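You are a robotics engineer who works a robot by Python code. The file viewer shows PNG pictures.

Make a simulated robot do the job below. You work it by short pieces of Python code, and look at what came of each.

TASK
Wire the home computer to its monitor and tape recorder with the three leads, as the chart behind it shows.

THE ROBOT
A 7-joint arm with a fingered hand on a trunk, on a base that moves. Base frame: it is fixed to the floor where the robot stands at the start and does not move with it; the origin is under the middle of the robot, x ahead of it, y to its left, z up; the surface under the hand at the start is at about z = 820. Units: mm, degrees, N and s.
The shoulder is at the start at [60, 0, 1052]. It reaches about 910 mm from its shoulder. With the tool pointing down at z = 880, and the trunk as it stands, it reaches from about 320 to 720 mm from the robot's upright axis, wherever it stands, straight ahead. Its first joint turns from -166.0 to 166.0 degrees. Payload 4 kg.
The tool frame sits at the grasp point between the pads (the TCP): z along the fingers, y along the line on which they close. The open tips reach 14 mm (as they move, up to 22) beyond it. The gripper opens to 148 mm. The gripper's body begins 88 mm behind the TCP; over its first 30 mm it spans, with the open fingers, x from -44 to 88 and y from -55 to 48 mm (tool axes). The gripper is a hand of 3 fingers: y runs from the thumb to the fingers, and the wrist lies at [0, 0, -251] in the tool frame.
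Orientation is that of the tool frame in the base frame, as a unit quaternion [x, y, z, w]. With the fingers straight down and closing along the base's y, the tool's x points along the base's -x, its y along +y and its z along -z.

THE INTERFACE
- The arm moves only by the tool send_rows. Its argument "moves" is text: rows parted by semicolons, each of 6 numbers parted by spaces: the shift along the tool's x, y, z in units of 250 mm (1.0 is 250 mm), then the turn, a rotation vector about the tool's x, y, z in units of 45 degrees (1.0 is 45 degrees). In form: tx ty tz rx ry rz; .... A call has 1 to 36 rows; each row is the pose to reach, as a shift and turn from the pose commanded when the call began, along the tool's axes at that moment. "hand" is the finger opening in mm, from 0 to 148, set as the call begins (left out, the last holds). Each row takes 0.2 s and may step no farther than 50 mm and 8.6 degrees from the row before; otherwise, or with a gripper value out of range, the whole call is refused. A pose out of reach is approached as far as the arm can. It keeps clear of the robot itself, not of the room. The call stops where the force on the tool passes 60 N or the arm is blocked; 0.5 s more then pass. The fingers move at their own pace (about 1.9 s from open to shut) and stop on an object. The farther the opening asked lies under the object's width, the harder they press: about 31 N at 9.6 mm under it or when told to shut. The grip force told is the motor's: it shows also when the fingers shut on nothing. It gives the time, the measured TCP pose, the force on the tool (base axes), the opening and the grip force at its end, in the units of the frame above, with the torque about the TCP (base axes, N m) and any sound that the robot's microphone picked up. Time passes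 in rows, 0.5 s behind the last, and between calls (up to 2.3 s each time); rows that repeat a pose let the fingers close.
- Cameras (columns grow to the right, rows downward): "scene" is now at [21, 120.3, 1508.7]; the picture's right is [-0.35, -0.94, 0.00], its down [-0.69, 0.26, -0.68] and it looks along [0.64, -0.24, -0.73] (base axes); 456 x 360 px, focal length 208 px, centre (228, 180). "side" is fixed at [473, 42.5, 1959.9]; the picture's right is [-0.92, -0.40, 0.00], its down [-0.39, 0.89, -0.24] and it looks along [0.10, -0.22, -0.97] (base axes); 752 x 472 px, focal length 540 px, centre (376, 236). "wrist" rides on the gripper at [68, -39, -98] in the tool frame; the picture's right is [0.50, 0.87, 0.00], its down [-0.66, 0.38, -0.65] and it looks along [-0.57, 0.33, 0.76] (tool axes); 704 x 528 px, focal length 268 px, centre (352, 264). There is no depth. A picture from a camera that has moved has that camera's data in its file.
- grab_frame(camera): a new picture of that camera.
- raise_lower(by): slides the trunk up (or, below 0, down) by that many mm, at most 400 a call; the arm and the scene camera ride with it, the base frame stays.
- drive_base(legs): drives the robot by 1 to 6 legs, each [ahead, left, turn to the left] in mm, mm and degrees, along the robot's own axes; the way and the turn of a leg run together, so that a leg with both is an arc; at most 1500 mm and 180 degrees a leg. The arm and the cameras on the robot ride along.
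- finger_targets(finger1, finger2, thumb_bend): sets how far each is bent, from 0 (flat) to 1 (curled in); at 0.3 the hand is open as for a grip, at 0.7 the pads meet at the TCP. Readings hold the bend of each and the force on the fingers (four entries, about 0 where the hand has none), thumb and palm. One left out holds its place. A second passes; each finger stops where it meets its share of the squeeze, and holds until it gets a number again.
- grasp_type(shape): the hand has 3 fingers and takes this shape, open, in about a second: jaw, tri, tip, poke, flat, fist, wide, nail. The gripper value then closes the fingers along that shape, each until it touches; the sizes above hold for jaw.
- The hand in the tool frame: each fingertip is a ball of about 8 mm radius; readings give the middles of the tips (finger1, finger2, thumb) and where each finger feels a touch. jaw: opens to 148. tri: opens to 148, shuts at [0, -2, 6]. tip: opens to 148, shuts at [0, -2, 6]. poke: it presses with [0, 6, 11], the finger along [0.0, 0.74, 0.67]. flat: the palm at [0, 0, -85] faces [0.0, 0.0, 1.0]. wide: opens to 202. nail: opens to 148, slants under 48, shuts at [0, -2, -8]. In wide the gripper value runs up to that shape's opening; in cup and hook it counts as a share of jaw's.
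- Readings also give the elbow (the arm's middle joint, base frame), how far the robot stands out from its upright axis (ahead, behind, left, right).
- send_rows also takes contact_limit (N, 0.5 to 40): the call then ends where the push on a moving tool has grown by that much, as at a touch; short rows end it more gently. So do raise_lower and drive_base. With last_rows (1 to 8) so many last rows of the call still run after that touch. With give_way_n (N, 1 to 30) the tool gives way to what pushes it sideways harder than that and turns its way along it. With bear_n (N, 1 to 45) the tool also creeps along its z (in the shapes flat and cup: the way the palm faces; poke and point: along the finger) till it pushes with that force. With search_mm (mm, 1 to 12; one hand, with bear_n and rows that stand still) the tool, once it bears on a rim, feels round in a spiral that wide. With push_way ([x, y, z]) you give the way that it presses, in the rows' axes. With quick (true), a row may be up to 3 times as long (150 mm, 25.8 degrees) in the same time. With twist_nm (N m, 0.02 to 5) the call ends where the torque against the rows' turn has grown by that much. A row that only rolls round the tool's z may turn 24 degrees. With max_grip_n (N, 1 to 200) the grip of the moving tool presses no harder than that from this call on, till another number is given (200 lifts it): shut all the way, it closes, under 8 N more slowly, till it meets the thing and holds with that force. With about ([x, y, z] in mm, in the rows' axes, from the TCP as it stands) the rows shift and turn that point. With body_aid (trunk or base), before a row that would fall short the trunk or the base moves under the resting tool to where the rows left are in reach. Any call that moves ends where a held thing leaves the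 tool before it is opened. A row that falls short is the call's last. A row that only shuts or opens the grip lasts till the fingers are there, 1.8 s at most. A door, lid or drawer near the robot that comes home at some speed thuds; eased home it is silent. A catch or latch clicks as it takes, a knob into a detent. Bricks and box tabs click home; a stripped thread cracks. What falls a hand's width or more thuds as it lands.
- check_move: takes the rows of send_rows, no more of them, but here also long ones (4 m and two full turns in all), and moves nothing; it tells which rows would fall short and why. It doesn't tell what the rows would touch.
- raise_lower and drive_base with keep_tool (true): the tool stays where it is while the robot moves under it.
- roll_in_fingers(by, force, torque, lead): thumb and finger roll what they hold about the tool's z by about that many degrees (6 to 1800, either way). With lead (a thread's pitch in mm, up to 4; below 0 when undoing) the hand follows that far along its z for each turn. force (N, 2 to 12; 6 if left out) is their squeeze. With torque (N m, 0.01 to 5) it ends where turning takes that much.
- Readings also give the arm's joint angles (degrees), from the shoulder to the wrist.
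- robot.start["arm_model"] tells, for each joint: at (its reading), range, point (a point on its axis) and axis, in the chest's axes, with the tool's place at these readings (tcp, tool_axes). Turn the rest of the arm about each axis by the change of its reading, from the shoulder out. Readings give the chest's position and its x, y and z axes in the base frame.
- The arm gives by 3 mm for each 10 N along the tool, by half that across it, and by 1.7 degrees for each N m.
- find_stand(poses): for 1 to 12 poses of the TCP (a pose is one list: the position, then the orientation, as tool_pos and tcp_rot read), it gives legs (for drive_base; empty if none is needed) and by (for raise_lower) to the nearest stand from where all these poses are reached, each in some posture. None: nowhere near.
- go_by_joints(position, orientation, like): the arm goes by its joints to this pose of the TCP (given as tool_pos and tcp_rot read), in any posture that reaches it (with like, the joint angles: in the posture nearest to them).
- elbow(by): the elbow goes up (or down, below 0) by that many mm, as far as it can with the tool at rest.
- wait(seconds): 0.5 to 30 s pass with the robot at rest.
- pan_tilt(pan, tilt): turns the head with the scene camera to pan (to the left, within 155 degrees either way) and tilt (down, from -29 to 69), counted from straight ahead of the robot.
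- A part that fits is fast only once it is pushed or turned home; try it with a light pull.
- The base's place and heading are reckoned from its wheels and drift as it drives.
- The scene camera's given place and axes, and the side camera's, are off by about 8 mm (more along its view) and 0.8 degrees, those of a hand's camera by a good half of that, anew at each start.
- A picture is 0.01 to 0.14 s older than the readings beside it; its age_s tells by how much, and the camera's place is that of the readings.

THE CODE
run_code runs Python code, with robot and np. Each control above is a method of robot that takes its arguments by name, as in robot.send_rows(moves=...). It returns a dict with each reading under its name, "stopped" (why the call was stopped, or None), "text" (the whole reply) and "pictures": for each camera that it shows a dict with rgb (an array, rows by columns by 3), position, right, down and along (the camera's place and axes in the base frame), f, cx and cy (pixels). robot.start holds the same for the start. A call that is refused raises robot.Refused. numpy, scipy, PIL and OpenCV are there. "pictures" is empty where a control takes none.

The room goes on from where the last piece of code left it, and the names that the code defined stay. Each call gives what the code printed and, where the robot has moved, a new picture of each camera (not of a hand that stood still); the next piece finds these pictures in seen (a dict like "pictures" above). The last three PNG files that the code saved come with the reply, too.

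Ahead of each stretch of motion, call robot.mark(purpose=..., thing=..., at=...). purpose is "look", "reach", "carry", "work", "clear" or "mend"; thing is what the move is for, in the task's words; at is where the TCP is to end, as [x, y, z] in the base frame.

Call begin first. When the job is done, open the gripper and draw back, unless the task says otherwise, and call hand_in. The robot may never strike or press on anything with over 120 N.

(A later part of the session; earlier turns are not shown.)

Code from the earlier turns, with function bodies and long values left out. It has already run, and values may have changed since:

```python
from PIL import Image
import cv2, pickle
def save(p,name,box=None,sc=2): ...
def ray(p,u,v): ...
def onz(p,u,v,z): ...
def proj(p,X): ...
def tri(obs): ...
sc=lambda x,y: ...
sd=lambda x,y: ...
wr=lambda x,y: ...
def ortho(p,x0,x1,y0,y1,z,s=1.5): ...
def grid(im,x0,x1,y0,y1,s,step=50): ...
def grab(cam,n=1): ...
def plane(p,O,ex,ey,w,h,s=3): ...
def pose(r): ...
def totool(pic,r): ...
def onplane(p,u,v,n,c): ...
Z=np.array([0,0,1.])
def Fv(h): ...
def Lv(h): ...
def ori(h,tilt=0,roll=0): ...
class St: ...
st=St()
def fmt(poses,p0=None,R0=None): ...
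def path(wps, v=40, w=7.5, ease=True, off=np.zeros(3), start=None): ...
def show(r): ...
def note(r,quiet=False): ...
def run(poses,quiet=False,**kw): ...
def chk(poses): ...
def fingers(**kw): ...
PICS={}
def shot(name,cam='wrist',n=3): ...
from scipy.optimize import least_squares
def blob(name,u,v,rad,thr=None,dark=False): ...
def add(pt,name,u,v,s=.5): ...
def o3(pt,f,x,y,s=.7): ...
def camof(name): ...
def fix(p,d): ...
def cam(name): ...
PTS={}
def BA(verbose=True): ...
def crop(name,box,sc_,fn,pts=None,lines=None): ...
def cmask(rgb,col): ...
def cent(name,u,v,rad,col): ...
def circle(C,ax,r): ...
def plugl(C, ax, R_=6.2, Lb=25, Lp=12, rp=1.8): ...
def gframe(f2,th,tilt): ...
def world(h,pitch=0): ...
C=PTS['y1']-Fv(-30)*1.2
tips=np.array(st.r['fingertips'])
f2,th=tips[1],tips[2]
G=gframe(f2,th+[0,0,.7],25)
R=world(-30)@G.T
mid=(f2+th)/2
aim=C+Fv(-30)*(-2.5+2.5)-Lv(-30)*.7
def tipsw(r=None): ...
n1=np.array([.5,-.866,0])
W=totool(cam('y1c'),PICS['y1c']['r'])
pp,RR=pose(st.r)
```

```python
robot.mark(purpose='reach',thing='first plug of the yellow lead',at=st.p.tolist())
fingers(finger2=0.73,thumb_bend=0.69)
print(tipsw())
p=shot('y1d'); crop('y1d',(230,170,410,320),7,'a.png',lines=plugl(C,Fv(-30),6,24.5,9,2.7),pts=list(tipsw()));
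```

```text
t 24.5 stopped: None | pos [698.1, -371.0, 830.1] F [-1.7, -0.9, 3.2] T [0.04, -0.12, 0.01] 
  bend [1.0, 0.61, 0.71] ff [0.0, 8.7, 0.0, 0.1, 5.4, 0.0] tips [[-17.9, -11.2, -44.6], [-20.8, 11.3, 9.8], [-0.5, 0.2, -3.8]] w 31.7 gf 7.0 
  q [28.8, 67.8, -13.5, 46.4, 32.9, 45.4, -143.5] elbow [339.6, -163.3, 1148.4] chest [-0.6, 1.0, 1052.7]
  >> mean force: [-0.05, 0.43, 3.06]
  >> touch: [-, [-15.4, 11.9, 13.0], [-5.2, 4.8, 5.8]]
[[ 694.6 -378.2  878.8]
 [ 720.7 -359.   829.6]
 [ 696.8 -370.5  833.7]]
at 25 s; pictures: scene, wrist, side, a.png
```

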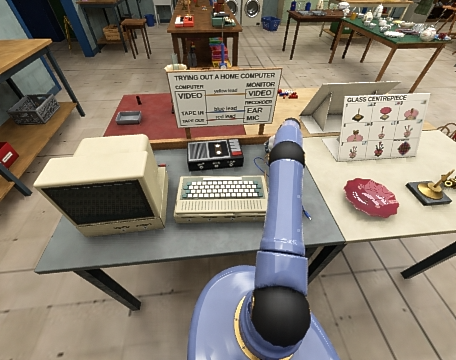

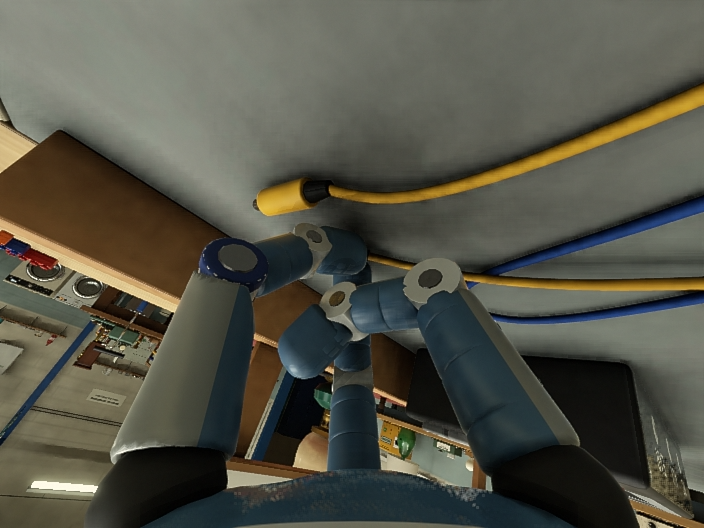

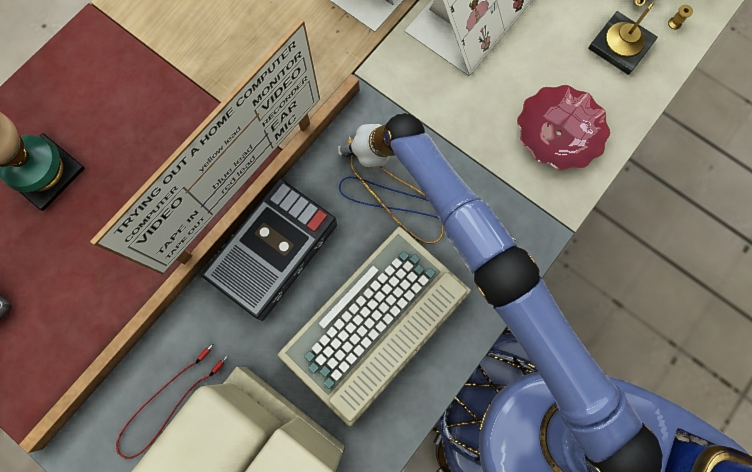

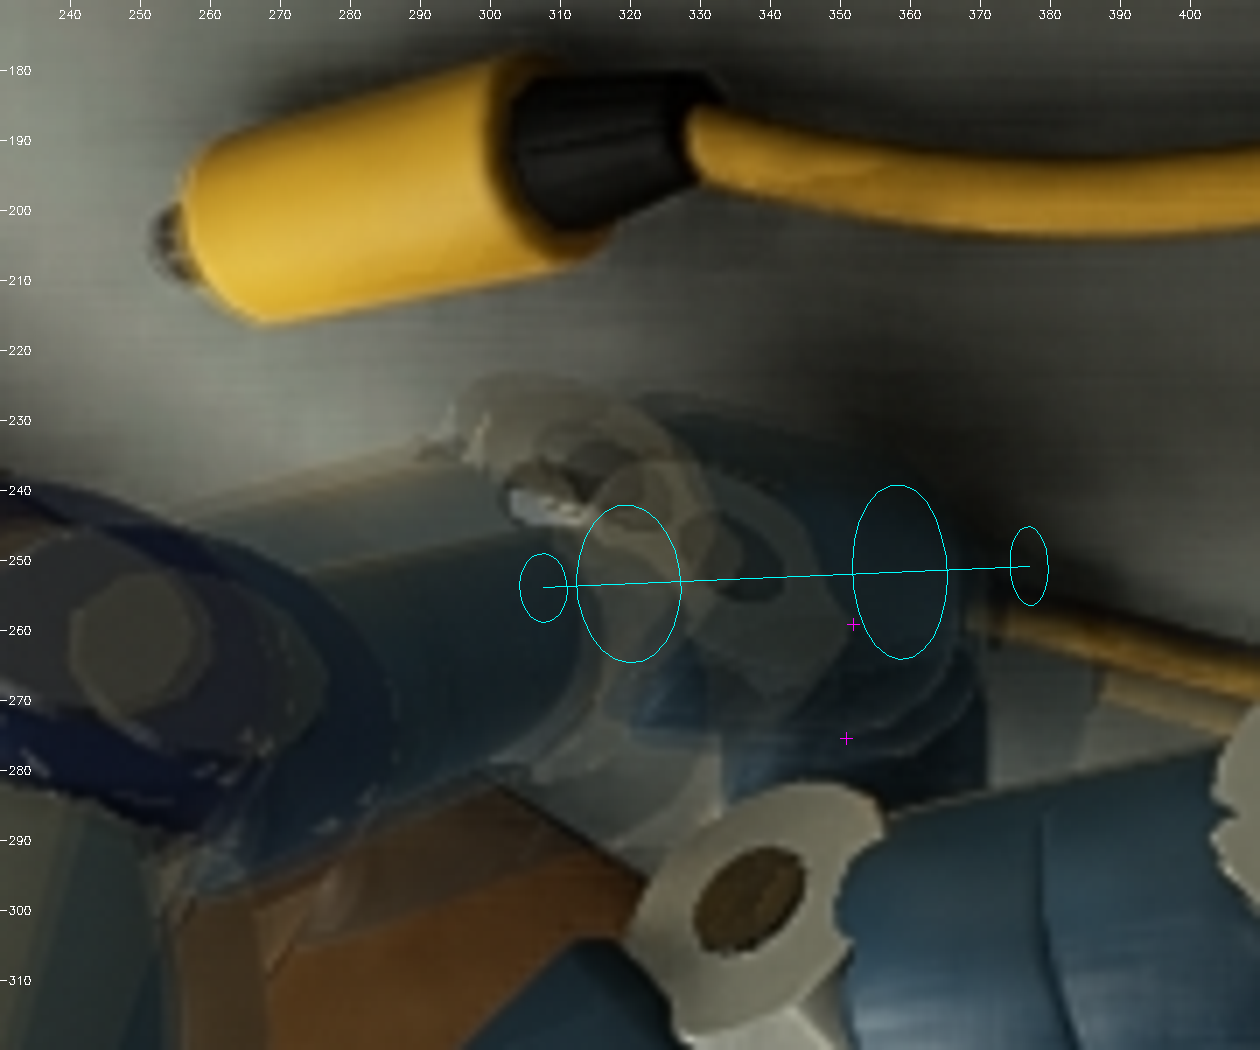

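```python
ims=[]
for i in range(4):
    shot('t',n=1); ims.append(crop('t',(250,190,410,320),4,None))
Image.fromarray(np.vstack([np.hstack(ims[:2]),np.hstack(ims[2:])])).save('a.png')
shot('ts','side',2); crop('ts',(320,110,420,200),10,'b.png')
note(robot.wait(seconds=0.5));
```

```text
t 25.9 stopped: None | pos [697.4, -369.4, 829.9] F [0.0, 3.0, 5.3] T [0.09, -0.14, 0.04] 
  bend [1.0, 0.65, 0.71] ff [0.1, 5.5, 0.0, 0.0, 0.0, 0.0] tips [[-17.9, -11.2, -44.6], [-14.3, 6.0, 7.9], [0.1, -1.5, -3.5]] w 30.9 gf 2.8 
  q [28.8, 67.7, -13.4, 46.5, 33.0, 45.4, -143.6] elbow [339.4, -165.8, 1149.9] chest [-0.8, 1.2, 1052.7]
  >> mean force: [-0.82, 1.26, 5.92]
  >> touch: [-, [-10.2, 10.2, 17.0], -]
at 26 s; pictures: scene, wrist, side, a.png, b.png
```

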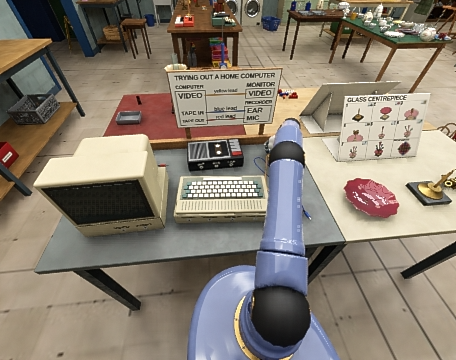

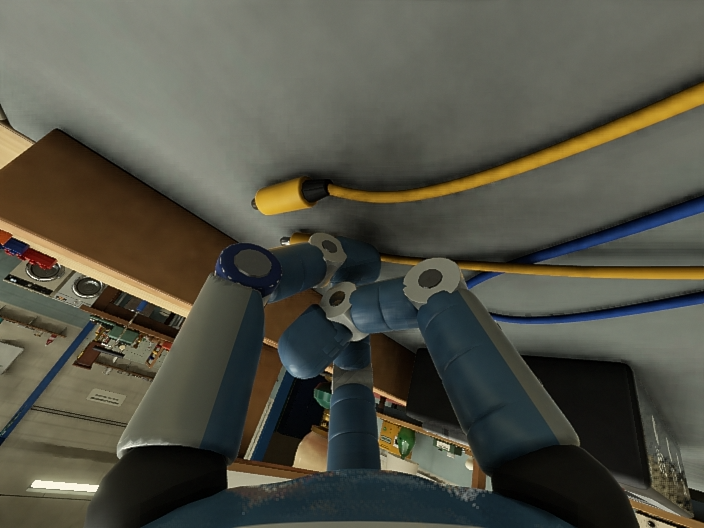

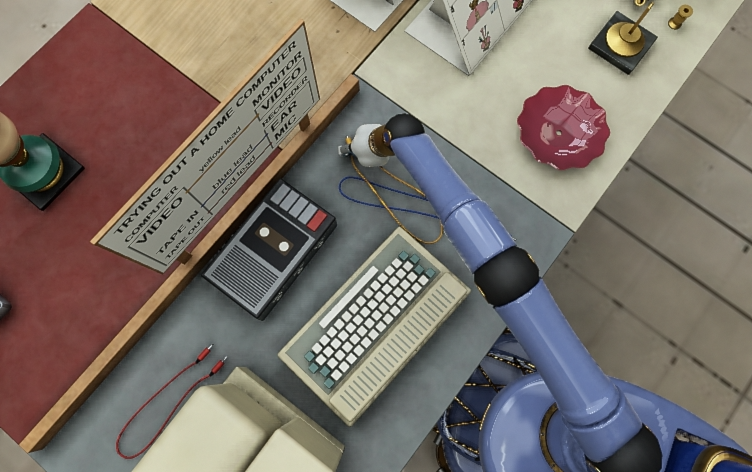

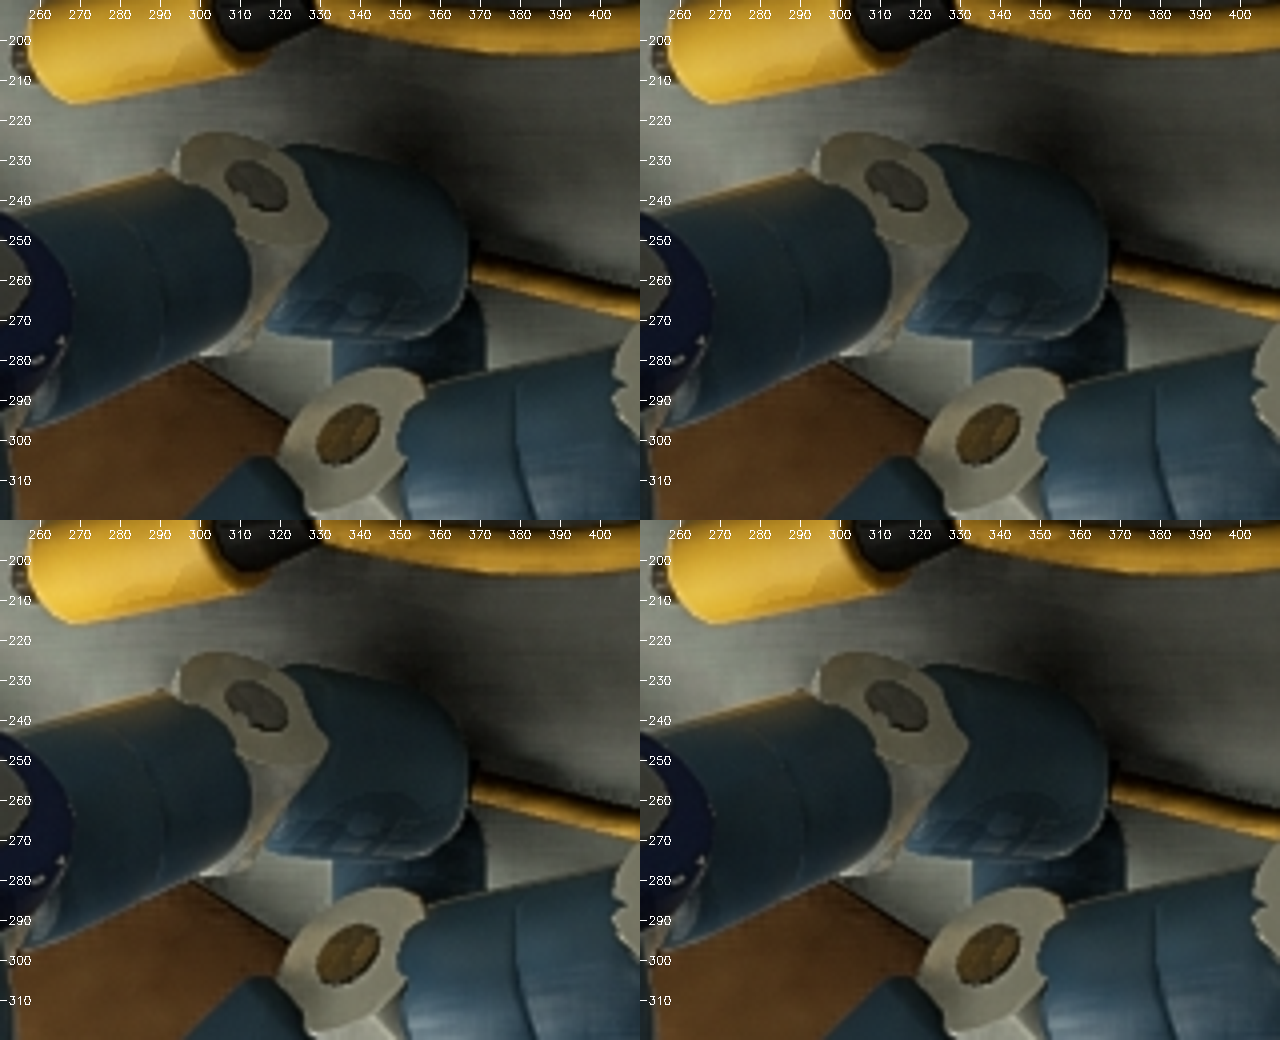

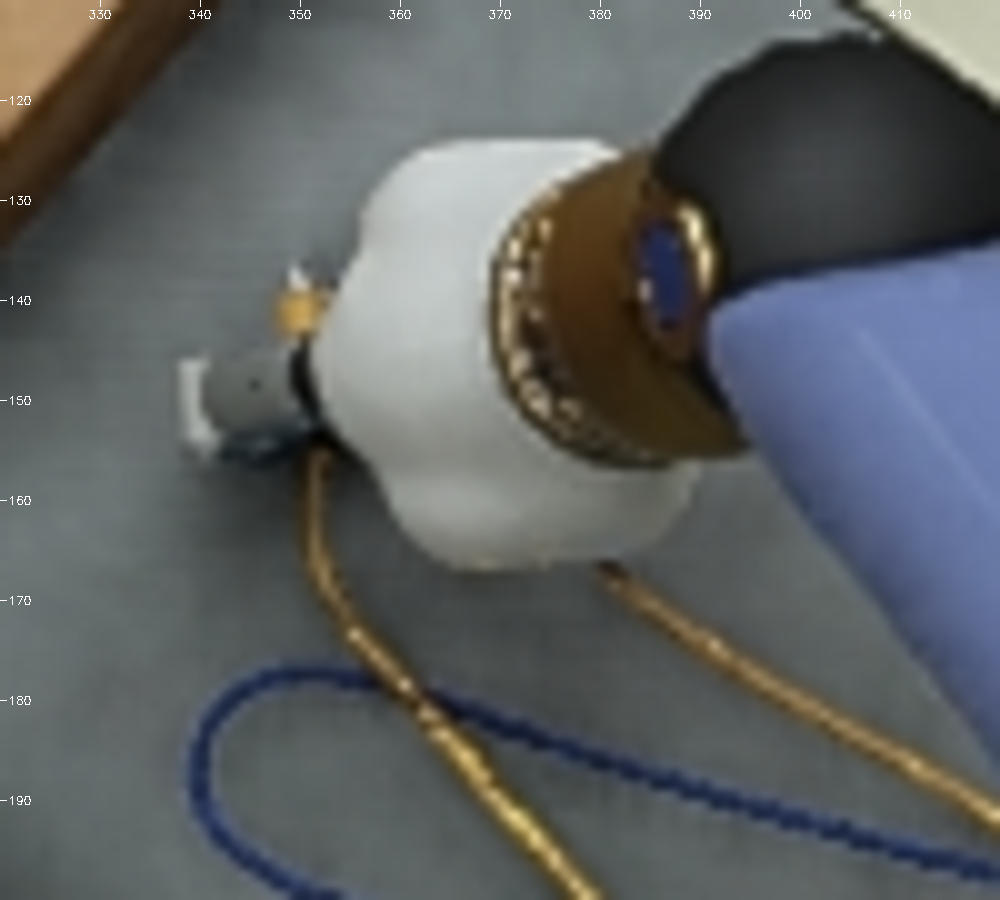

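```python
dT=np.array([0,1.,0]); sT=np.array([1.,0,0]); OFF=np.array([0,8.,5])
st.p,st.R=pose(st.r)
R=ori(-42,25); hov=np.array([714,-385,826.])-R[:,2]*65
p0=st.p+st.R@OFF
P=path([(p0+Z*30-Fv(-30)*12,st.R),(hov,R)],off=OFF,v=25,w=8.2)
print(len(P)); chk(P)
robot.mark(purpose='mend',thing='first plug of the yellow lead',at=P[-1][0].tolist())
run(P,hand=60,max_grip_n=30)
p=shot('y1e',n=1); save(p,'a.png',None,2)
```

```text
20
every row is in reach
fingertips at the last pose, as now bent (base frame): [[655.0, -355.0, 920.0], [685.0, -378.0, 879.0], [689.0, -362.0, 892.0]]
t 30.6 stopped: None | pos [686.6, -361.1, 884.0] F [0.6, 0.3, 0.2] T [-0.02, 0.0, -0.03] 
  bend [0.54, 0.54, 0.53] ff [0.1, 0.1, 0.1, 0.0, 0.0, 0.0] tips [[33.0, 18.2, 5.3], [-33.2, 18.8, 6.1], [-0.8, -38.4, 5.9]] w 60.5 gf 0.0 
  q [8.4, 67.6, -50.2, 52.1, 49.4, 52.1, -6.1] elbow [371.6, -77.0, 1162.2] chest [0.2, -1.3, 1054.3]
  >> joints allow a turn about the tool's z of: [180.0, -200.0]
  meas-cmd [-0.  -0.7 -2.1] [0.2 0.3 0.1]
at 31 s; pictures: scene, wrist, side, a.png
```

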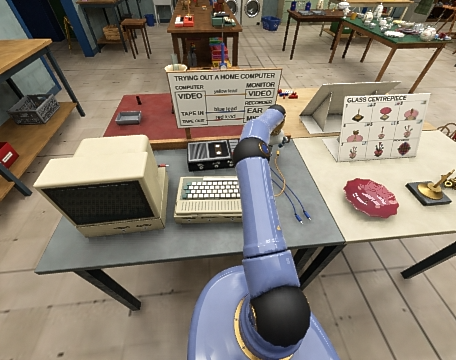

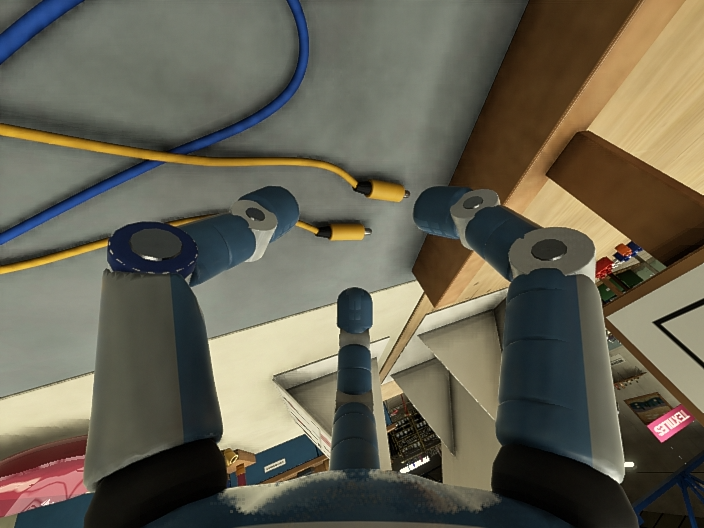

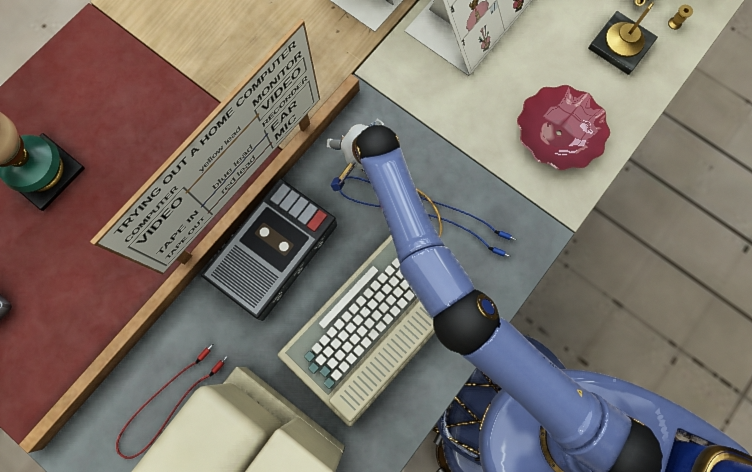

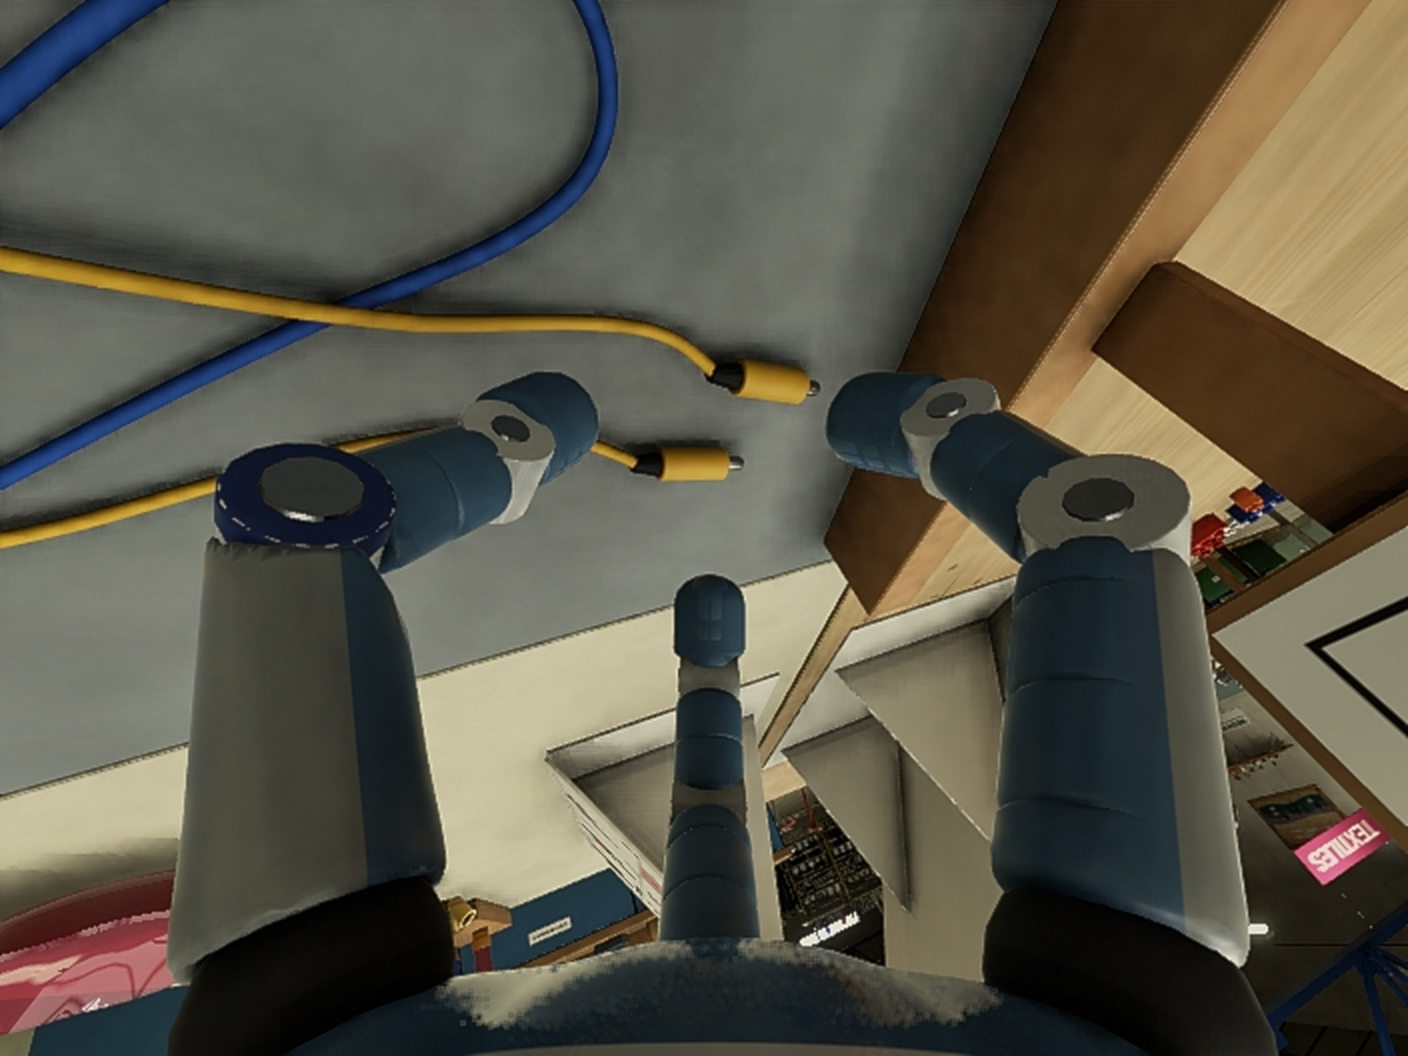

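```python
from scipy.optimize import minimize
DIM={'y':dict(R=6.,Lb=24.5,Lp=9,rp=2.7),'b':dict(R=6.,Lb=26,Lp=14,rp=1.8),'r':dict(R=6.,Lb=26,Lp=14,rp=1.8)}
def axis(h,pt=0): return world(h,pt)[:,0]
def plugL(C,ax,col): d=DIM[col]; return plugl(np.array(C),ax,d['R'],d['Lb'],d['Lp'],d['rp'])
def hullsd(uv,X,Y):
    H=cv2.convexHull(uv.astype(np.float32))[:,0].astype(float); E=np.roll(H,-1,0)-H; l=np.linalg.norm(E,axis=1); k=l>1e-4; H,E,l=H[k],E[k],l[k]
    N=np.stack([E[:,1],-E[:,0]],1)/l[:,None]; N*=np.sign(((H-H.mean(0))*N).sum(1))[:,None]
    return (X[...,None]*N[:,0]+Y[...,None]*N[:,1]-(H*N).sum(1)).max(-1)
def render(c,C,ax,col,X,Y,R=None,Lb=None):
    d=DIM[col]; R=R or d['R']; Lb=Lb or d['Lb']
    b=hullsd(proj(c,np.vstack([circle(C+ax*Lb/2,ax,R),circle(C-ax*Lb/2,ax,R)])),X,Y)
    m=np.clip(.5-b/1.6,0,1)
    if (c['position']-C)@ax<-Lb/2:
        k=hullsd(proj(c,np.vstack([circle(C-ax*Lb/2,ax,R*.8),circle(C-ax*(Lb/2+10),ax,3.1)])),X,Y); m=m*np.clip(.5+k/1.6,0,1)
    return m,b
def obsmask(name,col):
    rgb=PICS[name]['rgb'].astype(float); r,g,b=rgb[...,0],rgb[...,1],rgb[...,2]
    v={'y':np.minimum(r,g*1.3)-b*1.15,'b':b-(r+g)*.55,'r':r-(g+b)*.6}[col]
    hand=(b>r*1.25+3)&(g>r*1.15)&(b<g*1.45)
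    return v,hand
def fitplug(name,col,C0,h0,pt0=0,free='xyh',lo=12,hi=42,occl=None,verbose=True):
    c=cam(name); v,hand=obsmask(name,col); C0=np.array(C0,float); x=dict(x=C0[0],y=C0[1],z=C0[2],h=h0,p=pt0,R=DIM[col]['R'],L=DIM[col]['Lb'])
    M=np.clip((v-lo)/(hi-lo),0,1); bad=cv2.dilate(hand.astype(np.uint8),np.ones((3,3)))>0 if camof(name)=='wrist' and col!='b' else np.zeros_like(hand)
    if occl is not None: bad=bad|occl
    Yg,Xg=np.mgrid[:M.shape[0],:M.shape[1]]+.5
    get=lambda x:(np.array([x['x'],x['y'],x['z']]),axis(x['h'],x['p']))
    for margin in (7,4,3):
        Cc,ax=get(x); u=proj(c,Cc); k=(abs(Xg-u[0])<60)&(abs(Yg-u[1])<60); X,Y=Xg[k],Yg[k]
        _,b=render(c,Cc,ax,col,X,Y); kk=(b<margin)&~bad[k]; X,Y,m=X[kk],Y[kk],M[k][kk]
        def f(t):
            xx=dict(x); xx.update(zip(free,t)); return render(c,*get(xx),col,X,Y,xx['R'],xx['L'])[0]-m
        t0=np.array([x[k] for k in free],float); s=least_squares(lambda d:f(t0+d),np.zeros(len(free)),diff_step=None,x_scale=1.,jac=lambda d:np.stack([(f(t0+d+.05*e)-f(t0+d-.05*e))/.1 for e in np.eye(len(free))],1)); x.update(zip(free,t0+s.x))
    if verbose: print(name,{k:round(float(a),2) for k,a in x.items()},'rms',round(float(np.sqrt(np.mean(s.fun**2))),3))
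    return get(x)[0],x['h'],x['p']
fitplug('y1a','y',[709,-374,826],-30,free='xyhRL'); fitplug('y1a','y',[689,-407,826],-30,free='xyhRL'); fitplug('y1b','y',[689,-407,826],-30,free='xyhRL')
c=cam('y1e'); C,h,_=fitplug('y1e','y',onz(c,387,191,826),-45,free='xyhRL'); C2,h2,_=fitplug('y1e','y',onz(c,347,232,826),-30,free='xyhRL')
crop('y1e',(300,160,430,260),9,'a.png',lines=plugL(C,axis(h),'y')+plugL(C2,axis(h2),'y'))
fingers(finger1=0.62,finger2=0.62,thumb_bend=1.0);
```

```text
y1a {'x': 710.36, 'y': -373.78, 'z': 826.0, 'h': -29.08, 'p': 0.0, 'R': 6.21, 'L': 26.94} rms 0.124
y1a {'x': 691.44, 'y': -407.48, 'z': 826.0, 'h': -28.97, 'p': 0.0, 'R': 6.18, 'L': 26.96} rms 0.126
y1b {'x': 690.81, 'y': -408.04, 'z': 826.0, 'h': -28.59, 'p': 0.0, 'R': 5.95, 'L': 26.56} rms 0.125
y1e {'x': 729.42, 'y': -384.9, 'z': 826.0, 'h': -33.95, 'p': 0.0, 'R': 6.16, 'L': 27.49} rms 0.12
y1e {'x': 696.63, 'y': -409.48, 'z': 826.0, 'h': -29.88, 'p': 0.0, 'R': 6.15, 'L': 27.24} rms 0.115
t 31.9 stopped: None | pos [688.2, -361.3, 882.4] F [0.3, -0.3, 0.5] T [0.01, 0.01, 0.0] 
  bend [0.62, 0.62, 1.0] ff [0.1, 0.0, 0.0, 0.0, 0.1, 0.0] tips [[20.3, 11.4, 6.5], [-20.3, 11.1, 6.3], [-0.1, 28.1, -36.4]] w 34.8 gf 0.1 
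  q [8.5, 67.6, -50.2, 52.0, 49.4, 52.1, -6.2] elbow [371.6, -77.0, 1162.2] chest [0.1, -1.4, 1054.3]
  >> mean force: [0.2, 0.08, 0.06]
at 32 s; pictures: scene, wrist, side, a.png
```

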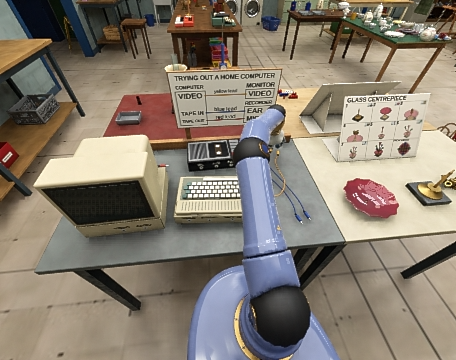

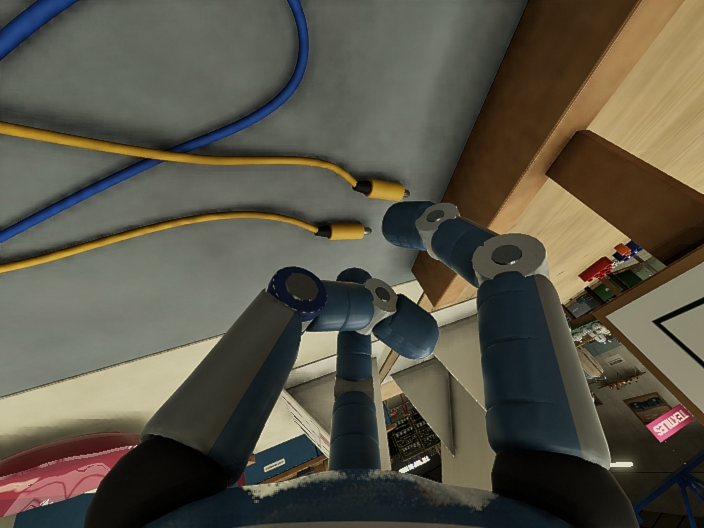

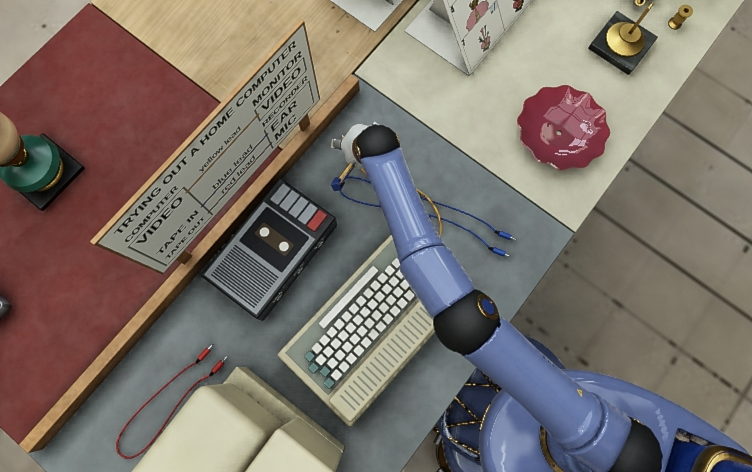

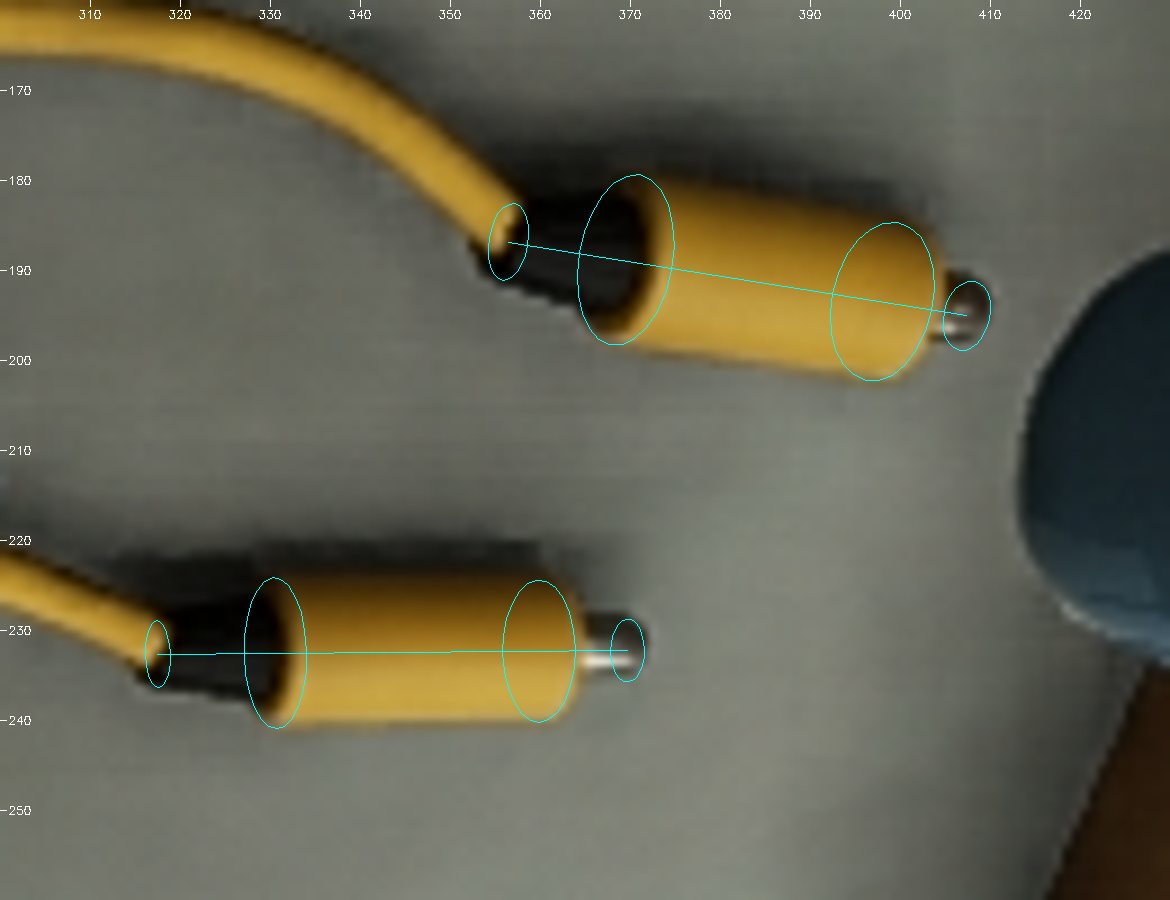

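```python
DIM['y'].update(R=6.05,Lb=26.5,Lp=9)
def mids(): t=np.array(st.r['fingertips']); return (t[0]+t[1])/2
R=ori(h,28); aim=C.copy(); aim[2]=844
P=path([(aim,R)],off=mids(),v=18); chk(P+path([(aim-Z*15,R)],off=mids(),start=P[-1]))
robot.mark(purpose='reach',thing='first plug of the yellow lead',at=(P[-1][0]-Z*13).tolist())
run(P+P[-1:])
p=shot('y1f',n=1); print(tipsw())
Cn,hn,_=fitplug('y1f','y',C,h); Cn2,hn2,_=fitplug('y1f','y',C2,h2)
crop('y1f',(280,180,450,310),7,'a.png',lines=plugL(Cn,axis(hn),'y')+plugL(Cn2,axis(hn2),'y'),pts=list(tipsw()));
```

```text
every row is in reach
fingertips at the last pose, as now bent (base frame): [[741.0, -369.0, 827.0], [719.0, -402.0, 827.0], [727.0, -383.0, 872.0]]
t 33.4 stopped: None | pos [720.4, -379.1, 840.5] F [0.0, 0.3, 0.6] T [0.0, -0.04, -0.02] 
  bend [0.62, 0.62, 1.0] ff [0.0, 0.0, 0.0, 0.0, 0.1, 0.0] tips [[20.3, 11.4, 6.5], [-20.3, 11.1, 6.3], [1.0, 27.8, -38.3]] w 36.2 gf 0.1 
  q [15.0, 74.9, -45.5, 40.7, 51.1, 48.6, -12.4] elbow [374.5, -112.1, 1118.2] chest [0.2, -1.4, 1054.3]
  >> joints allow a turn about the tool's z of: [190.0, -170.0]
  meas-cmd [ 1.7 -1.4 -3.9] [ 0.1  0.2 -0.2]
[[ 742.6 -369.7  840. ]
 [ 719.6 -403.1  840.1]
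 [ 726.6 -382.   887.3]]
y1f {'x': 728.37, 'y': -383.18, 'z': 826.0, 'h': -33.76, 'p': 0.0, 'R': 6.05, 'L': 26.5} rms 0.142
y1f {'x': 708.35, 'y': -434.43, 'z': 826.0, 'h': -71.94, 'p': 0.0, 'R': 6.05, 'L': 26.5} rms 0.47
at 33 s; pictures: scene, wrist, side, a.png
```

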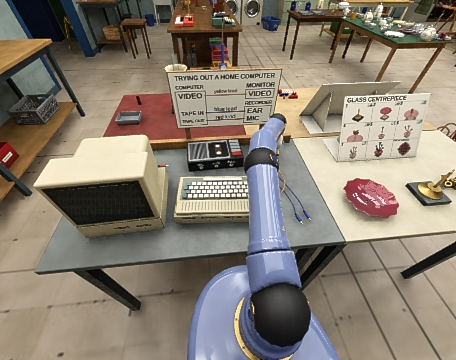

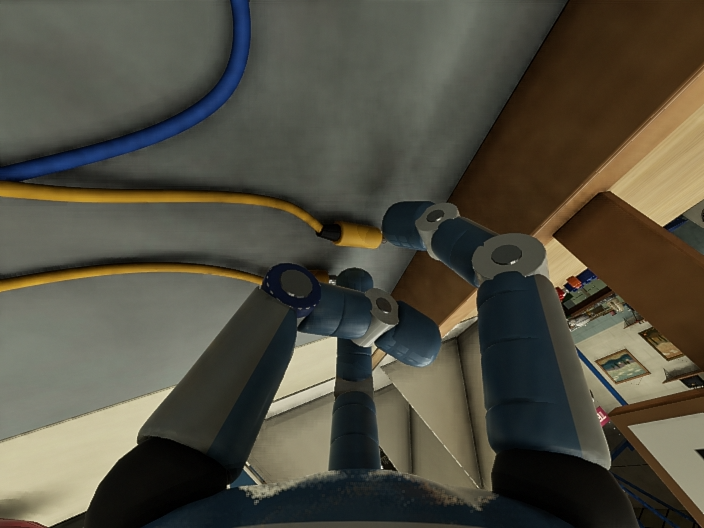

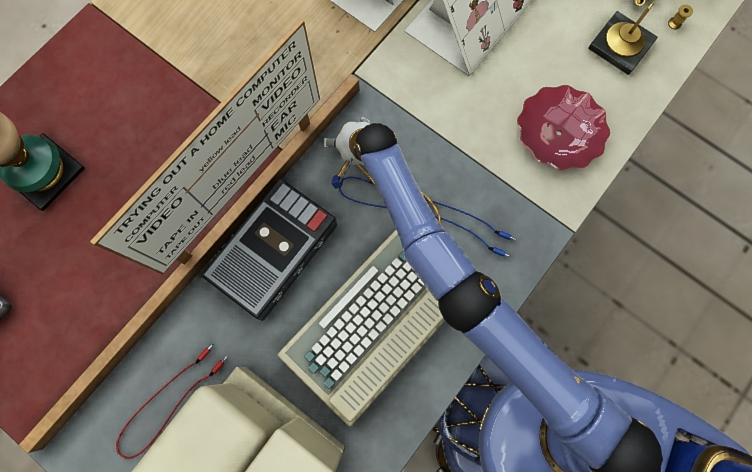

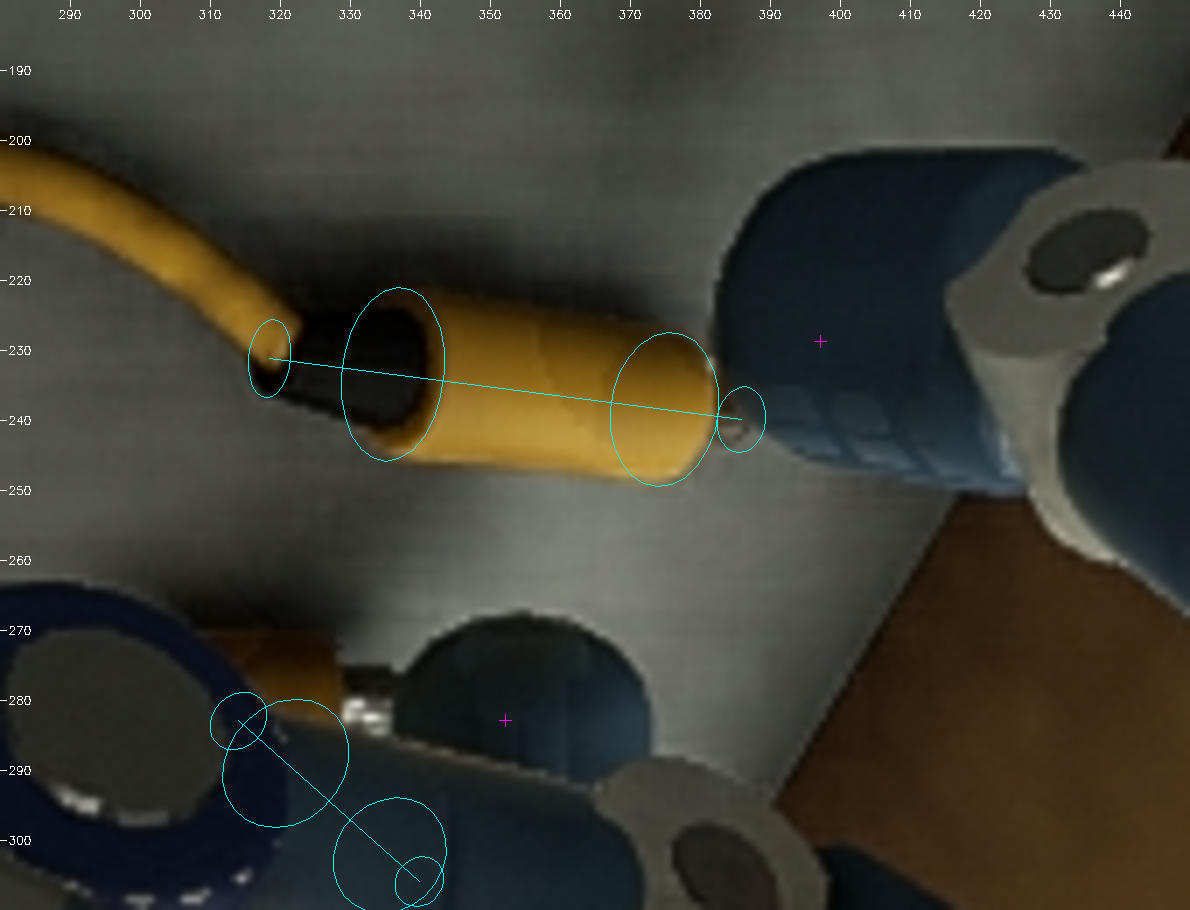

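```python
def sync(): st.p,st.R=pose(st.r)
sync(); C,h=Cn,hn; R=ori(h,28); aim=C.copy(); aim[2]=831
r=run(path([(aim+Z*4,R),(aim,R)],off=mids(),v=2.5,ease=False),contact_limit=2)
print(tipsw())
fingers(finger1=0.72,finger2=0.72)
print(tipsw())
p=shot('y1g',n=1); crop('y1g',(280,190,450,320),7,'a.png',lines=plugL(C,axis(h),'y'),pts=list(tipsw()));
```

```text
t 34.9 stopped: None | pos [717.0, -375.3, 831.7] F [0.7, -0.1, -0.4] T [0.02, -0.02, 0.02] 
  bend [0.62, 0.62, 1.0] ff [0.0, 0.1, 0.0, 0.0, 0.1, 0.0] tips [[20.3, 11.4, 6.5], [-20.3, 11.1, 6.3], [1.0, 27.8, -38.3]] w 36.2 gf 0.1 
  q [14.3, 74.5, -44.4, 43.4, 51.6, 46.6, -14.4] elbow [372.8, -106.5, 1122.6] chest [0.2, -1.4, 1054.3]
  >> joints allow a turn about the tool's z of: [190.0, -170.0]
  meas-cmd [-0.6  0.7  0.3] [0.1 0.1 0.3]
[[ 739.1 -365.6  831.3]
 [ 716.5 -399.3  831.3]
 [ 723.1 -378.1  878.6]]
t 36.0 stopped: None | pos [717.8, -375.9, 835.0] F [0.3, -0.7, 4.5] T [-0.02, -0.02, 0.01] 
  bend [0.69, 0.68, 1.0] ff [8.8, 8.7, 0.1, 0.1, 0.1, 0.0] tips [[10.1, 2.9, 6.2], [-10.9, 2.6, 5.8], [1.0, 27.8, -38.3]] w 37.4 gf 8.9 
  q [14.3, 74.3, -44.5, 43.5, 51.6, 46.5, -14.5] elbow [375.8, -104.9, 1118.1] chest [-0.2, -1.3, 1054.3]
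  >> mean force: [0.48, -0.49, 2.47]
  >> touch: [[6.2, 0.9, 9.0], [-6.5, 1.2, 7.4], -]
[[ 727.9 -370.5  830.9]
 [ 716.  -387.8  831.1]
 [ 723.8 -378.7  881.9]]
at 36 s; pictures: scene, wrist, side, a.png
```

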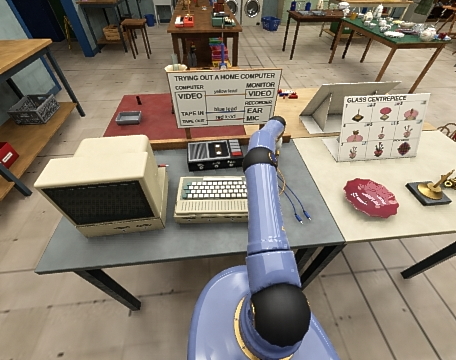

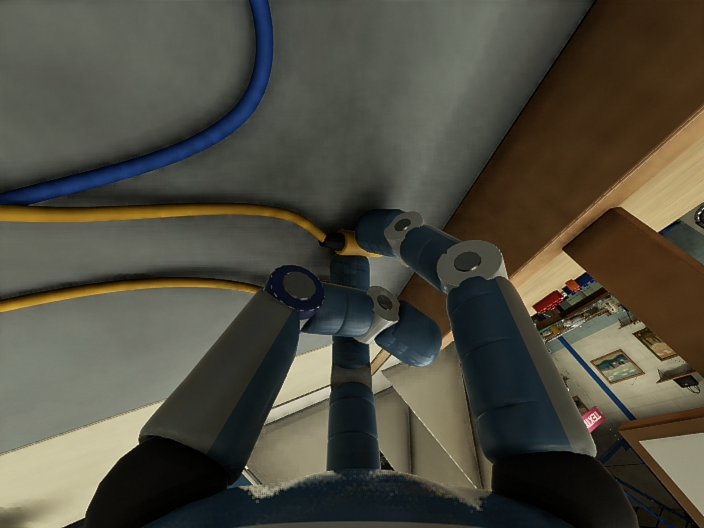

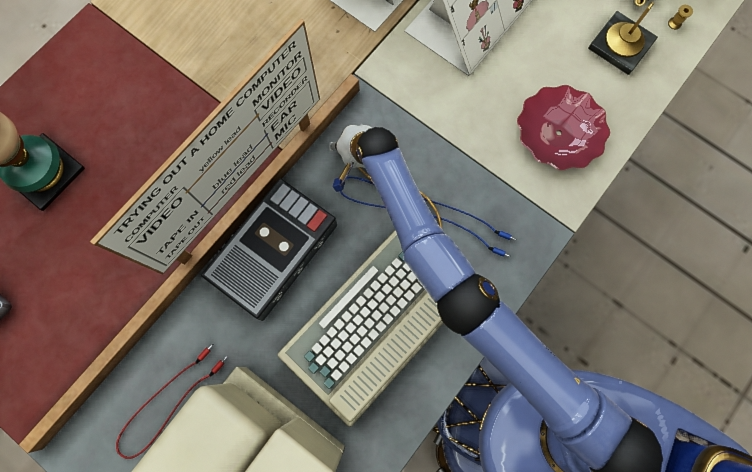

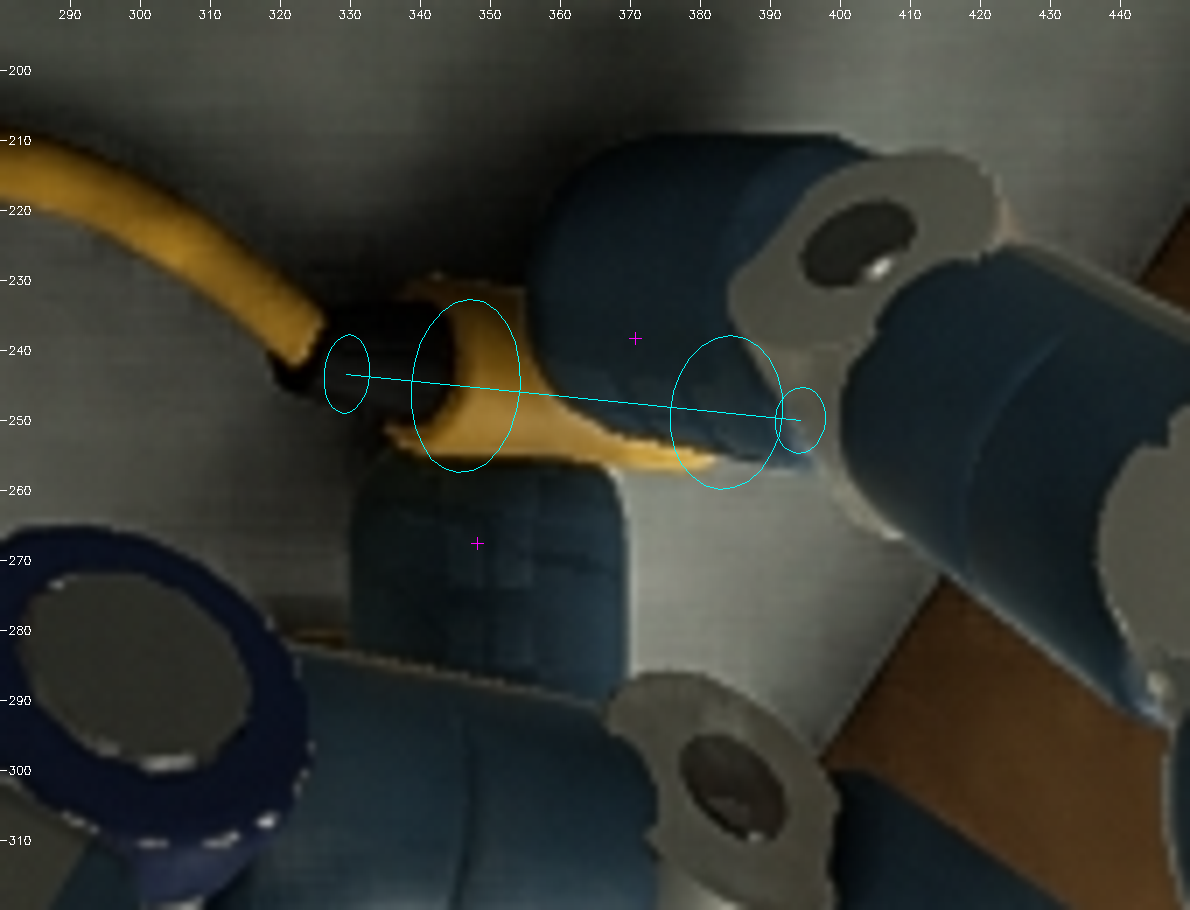

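```python
Wn=[totool(PICS[k],PICS[k]['r']) for k in ['0wrist','gap1','y1a','y1c','y1f']]
BN=np.mean([np.stack([w['right'],w['down'],w['along']],1) for w in Wn],0); U,_,Vt=np.linalg.svd(BN); BN=U@Vt; CN=np.mean([w['position'] for w in Wn],0)
print(np.round(BN,4).tolist(),[w['position'] for w in Wn])
def picpose(name):
    p=PICS[name]; B=np.stack([p['right'],p['down'],p['along']],1); U,_,Vt=np.linalg.svd(B@BN.T); R=U@Vt; return p['position']-R@CN,R
p=shot('y1h',n=4); print(picpose('y1h')[0])
Ch,hh,_=fitplug('y1h','y',C-Fv(h)*3,h)
crop('y1h',(300,205,420,295),10,'a.png',lines=plugL(Ch,axis(hh),'y'))
pp,RR=picpose('y1h'); print('in tool',RR.T@(Ch-pp),np.round(RR.T@axis(hh),3).tolist())
```

```text
[[0.4995, -0.6559, -0.5659], [0.8663, 0.3783, 0.3261], [0.0002, -0.6532, 0.7572]] [array([ 68.5, -39.5, -97.9]), array([ 67.8, -39.3, -98.1]), array([ 67.9, -39.2, -97.9]), array([ 67.4, -37.7, -98. ]), array([ 68.2, -39.5, -98.9])]
[ 717.5 -375.2  834.8]
y1h {'x': 724.65, 'y': -379.17, 'z': 826.0, 'h': -34.63, 'p': 0.0, 'R': 6.05, 'L': 26.5} rms 0.241
in tool [ 0.7  3.1 11.6] [-0.018, 0.882, 0.47]
at 36 s; pictures: a.png
```

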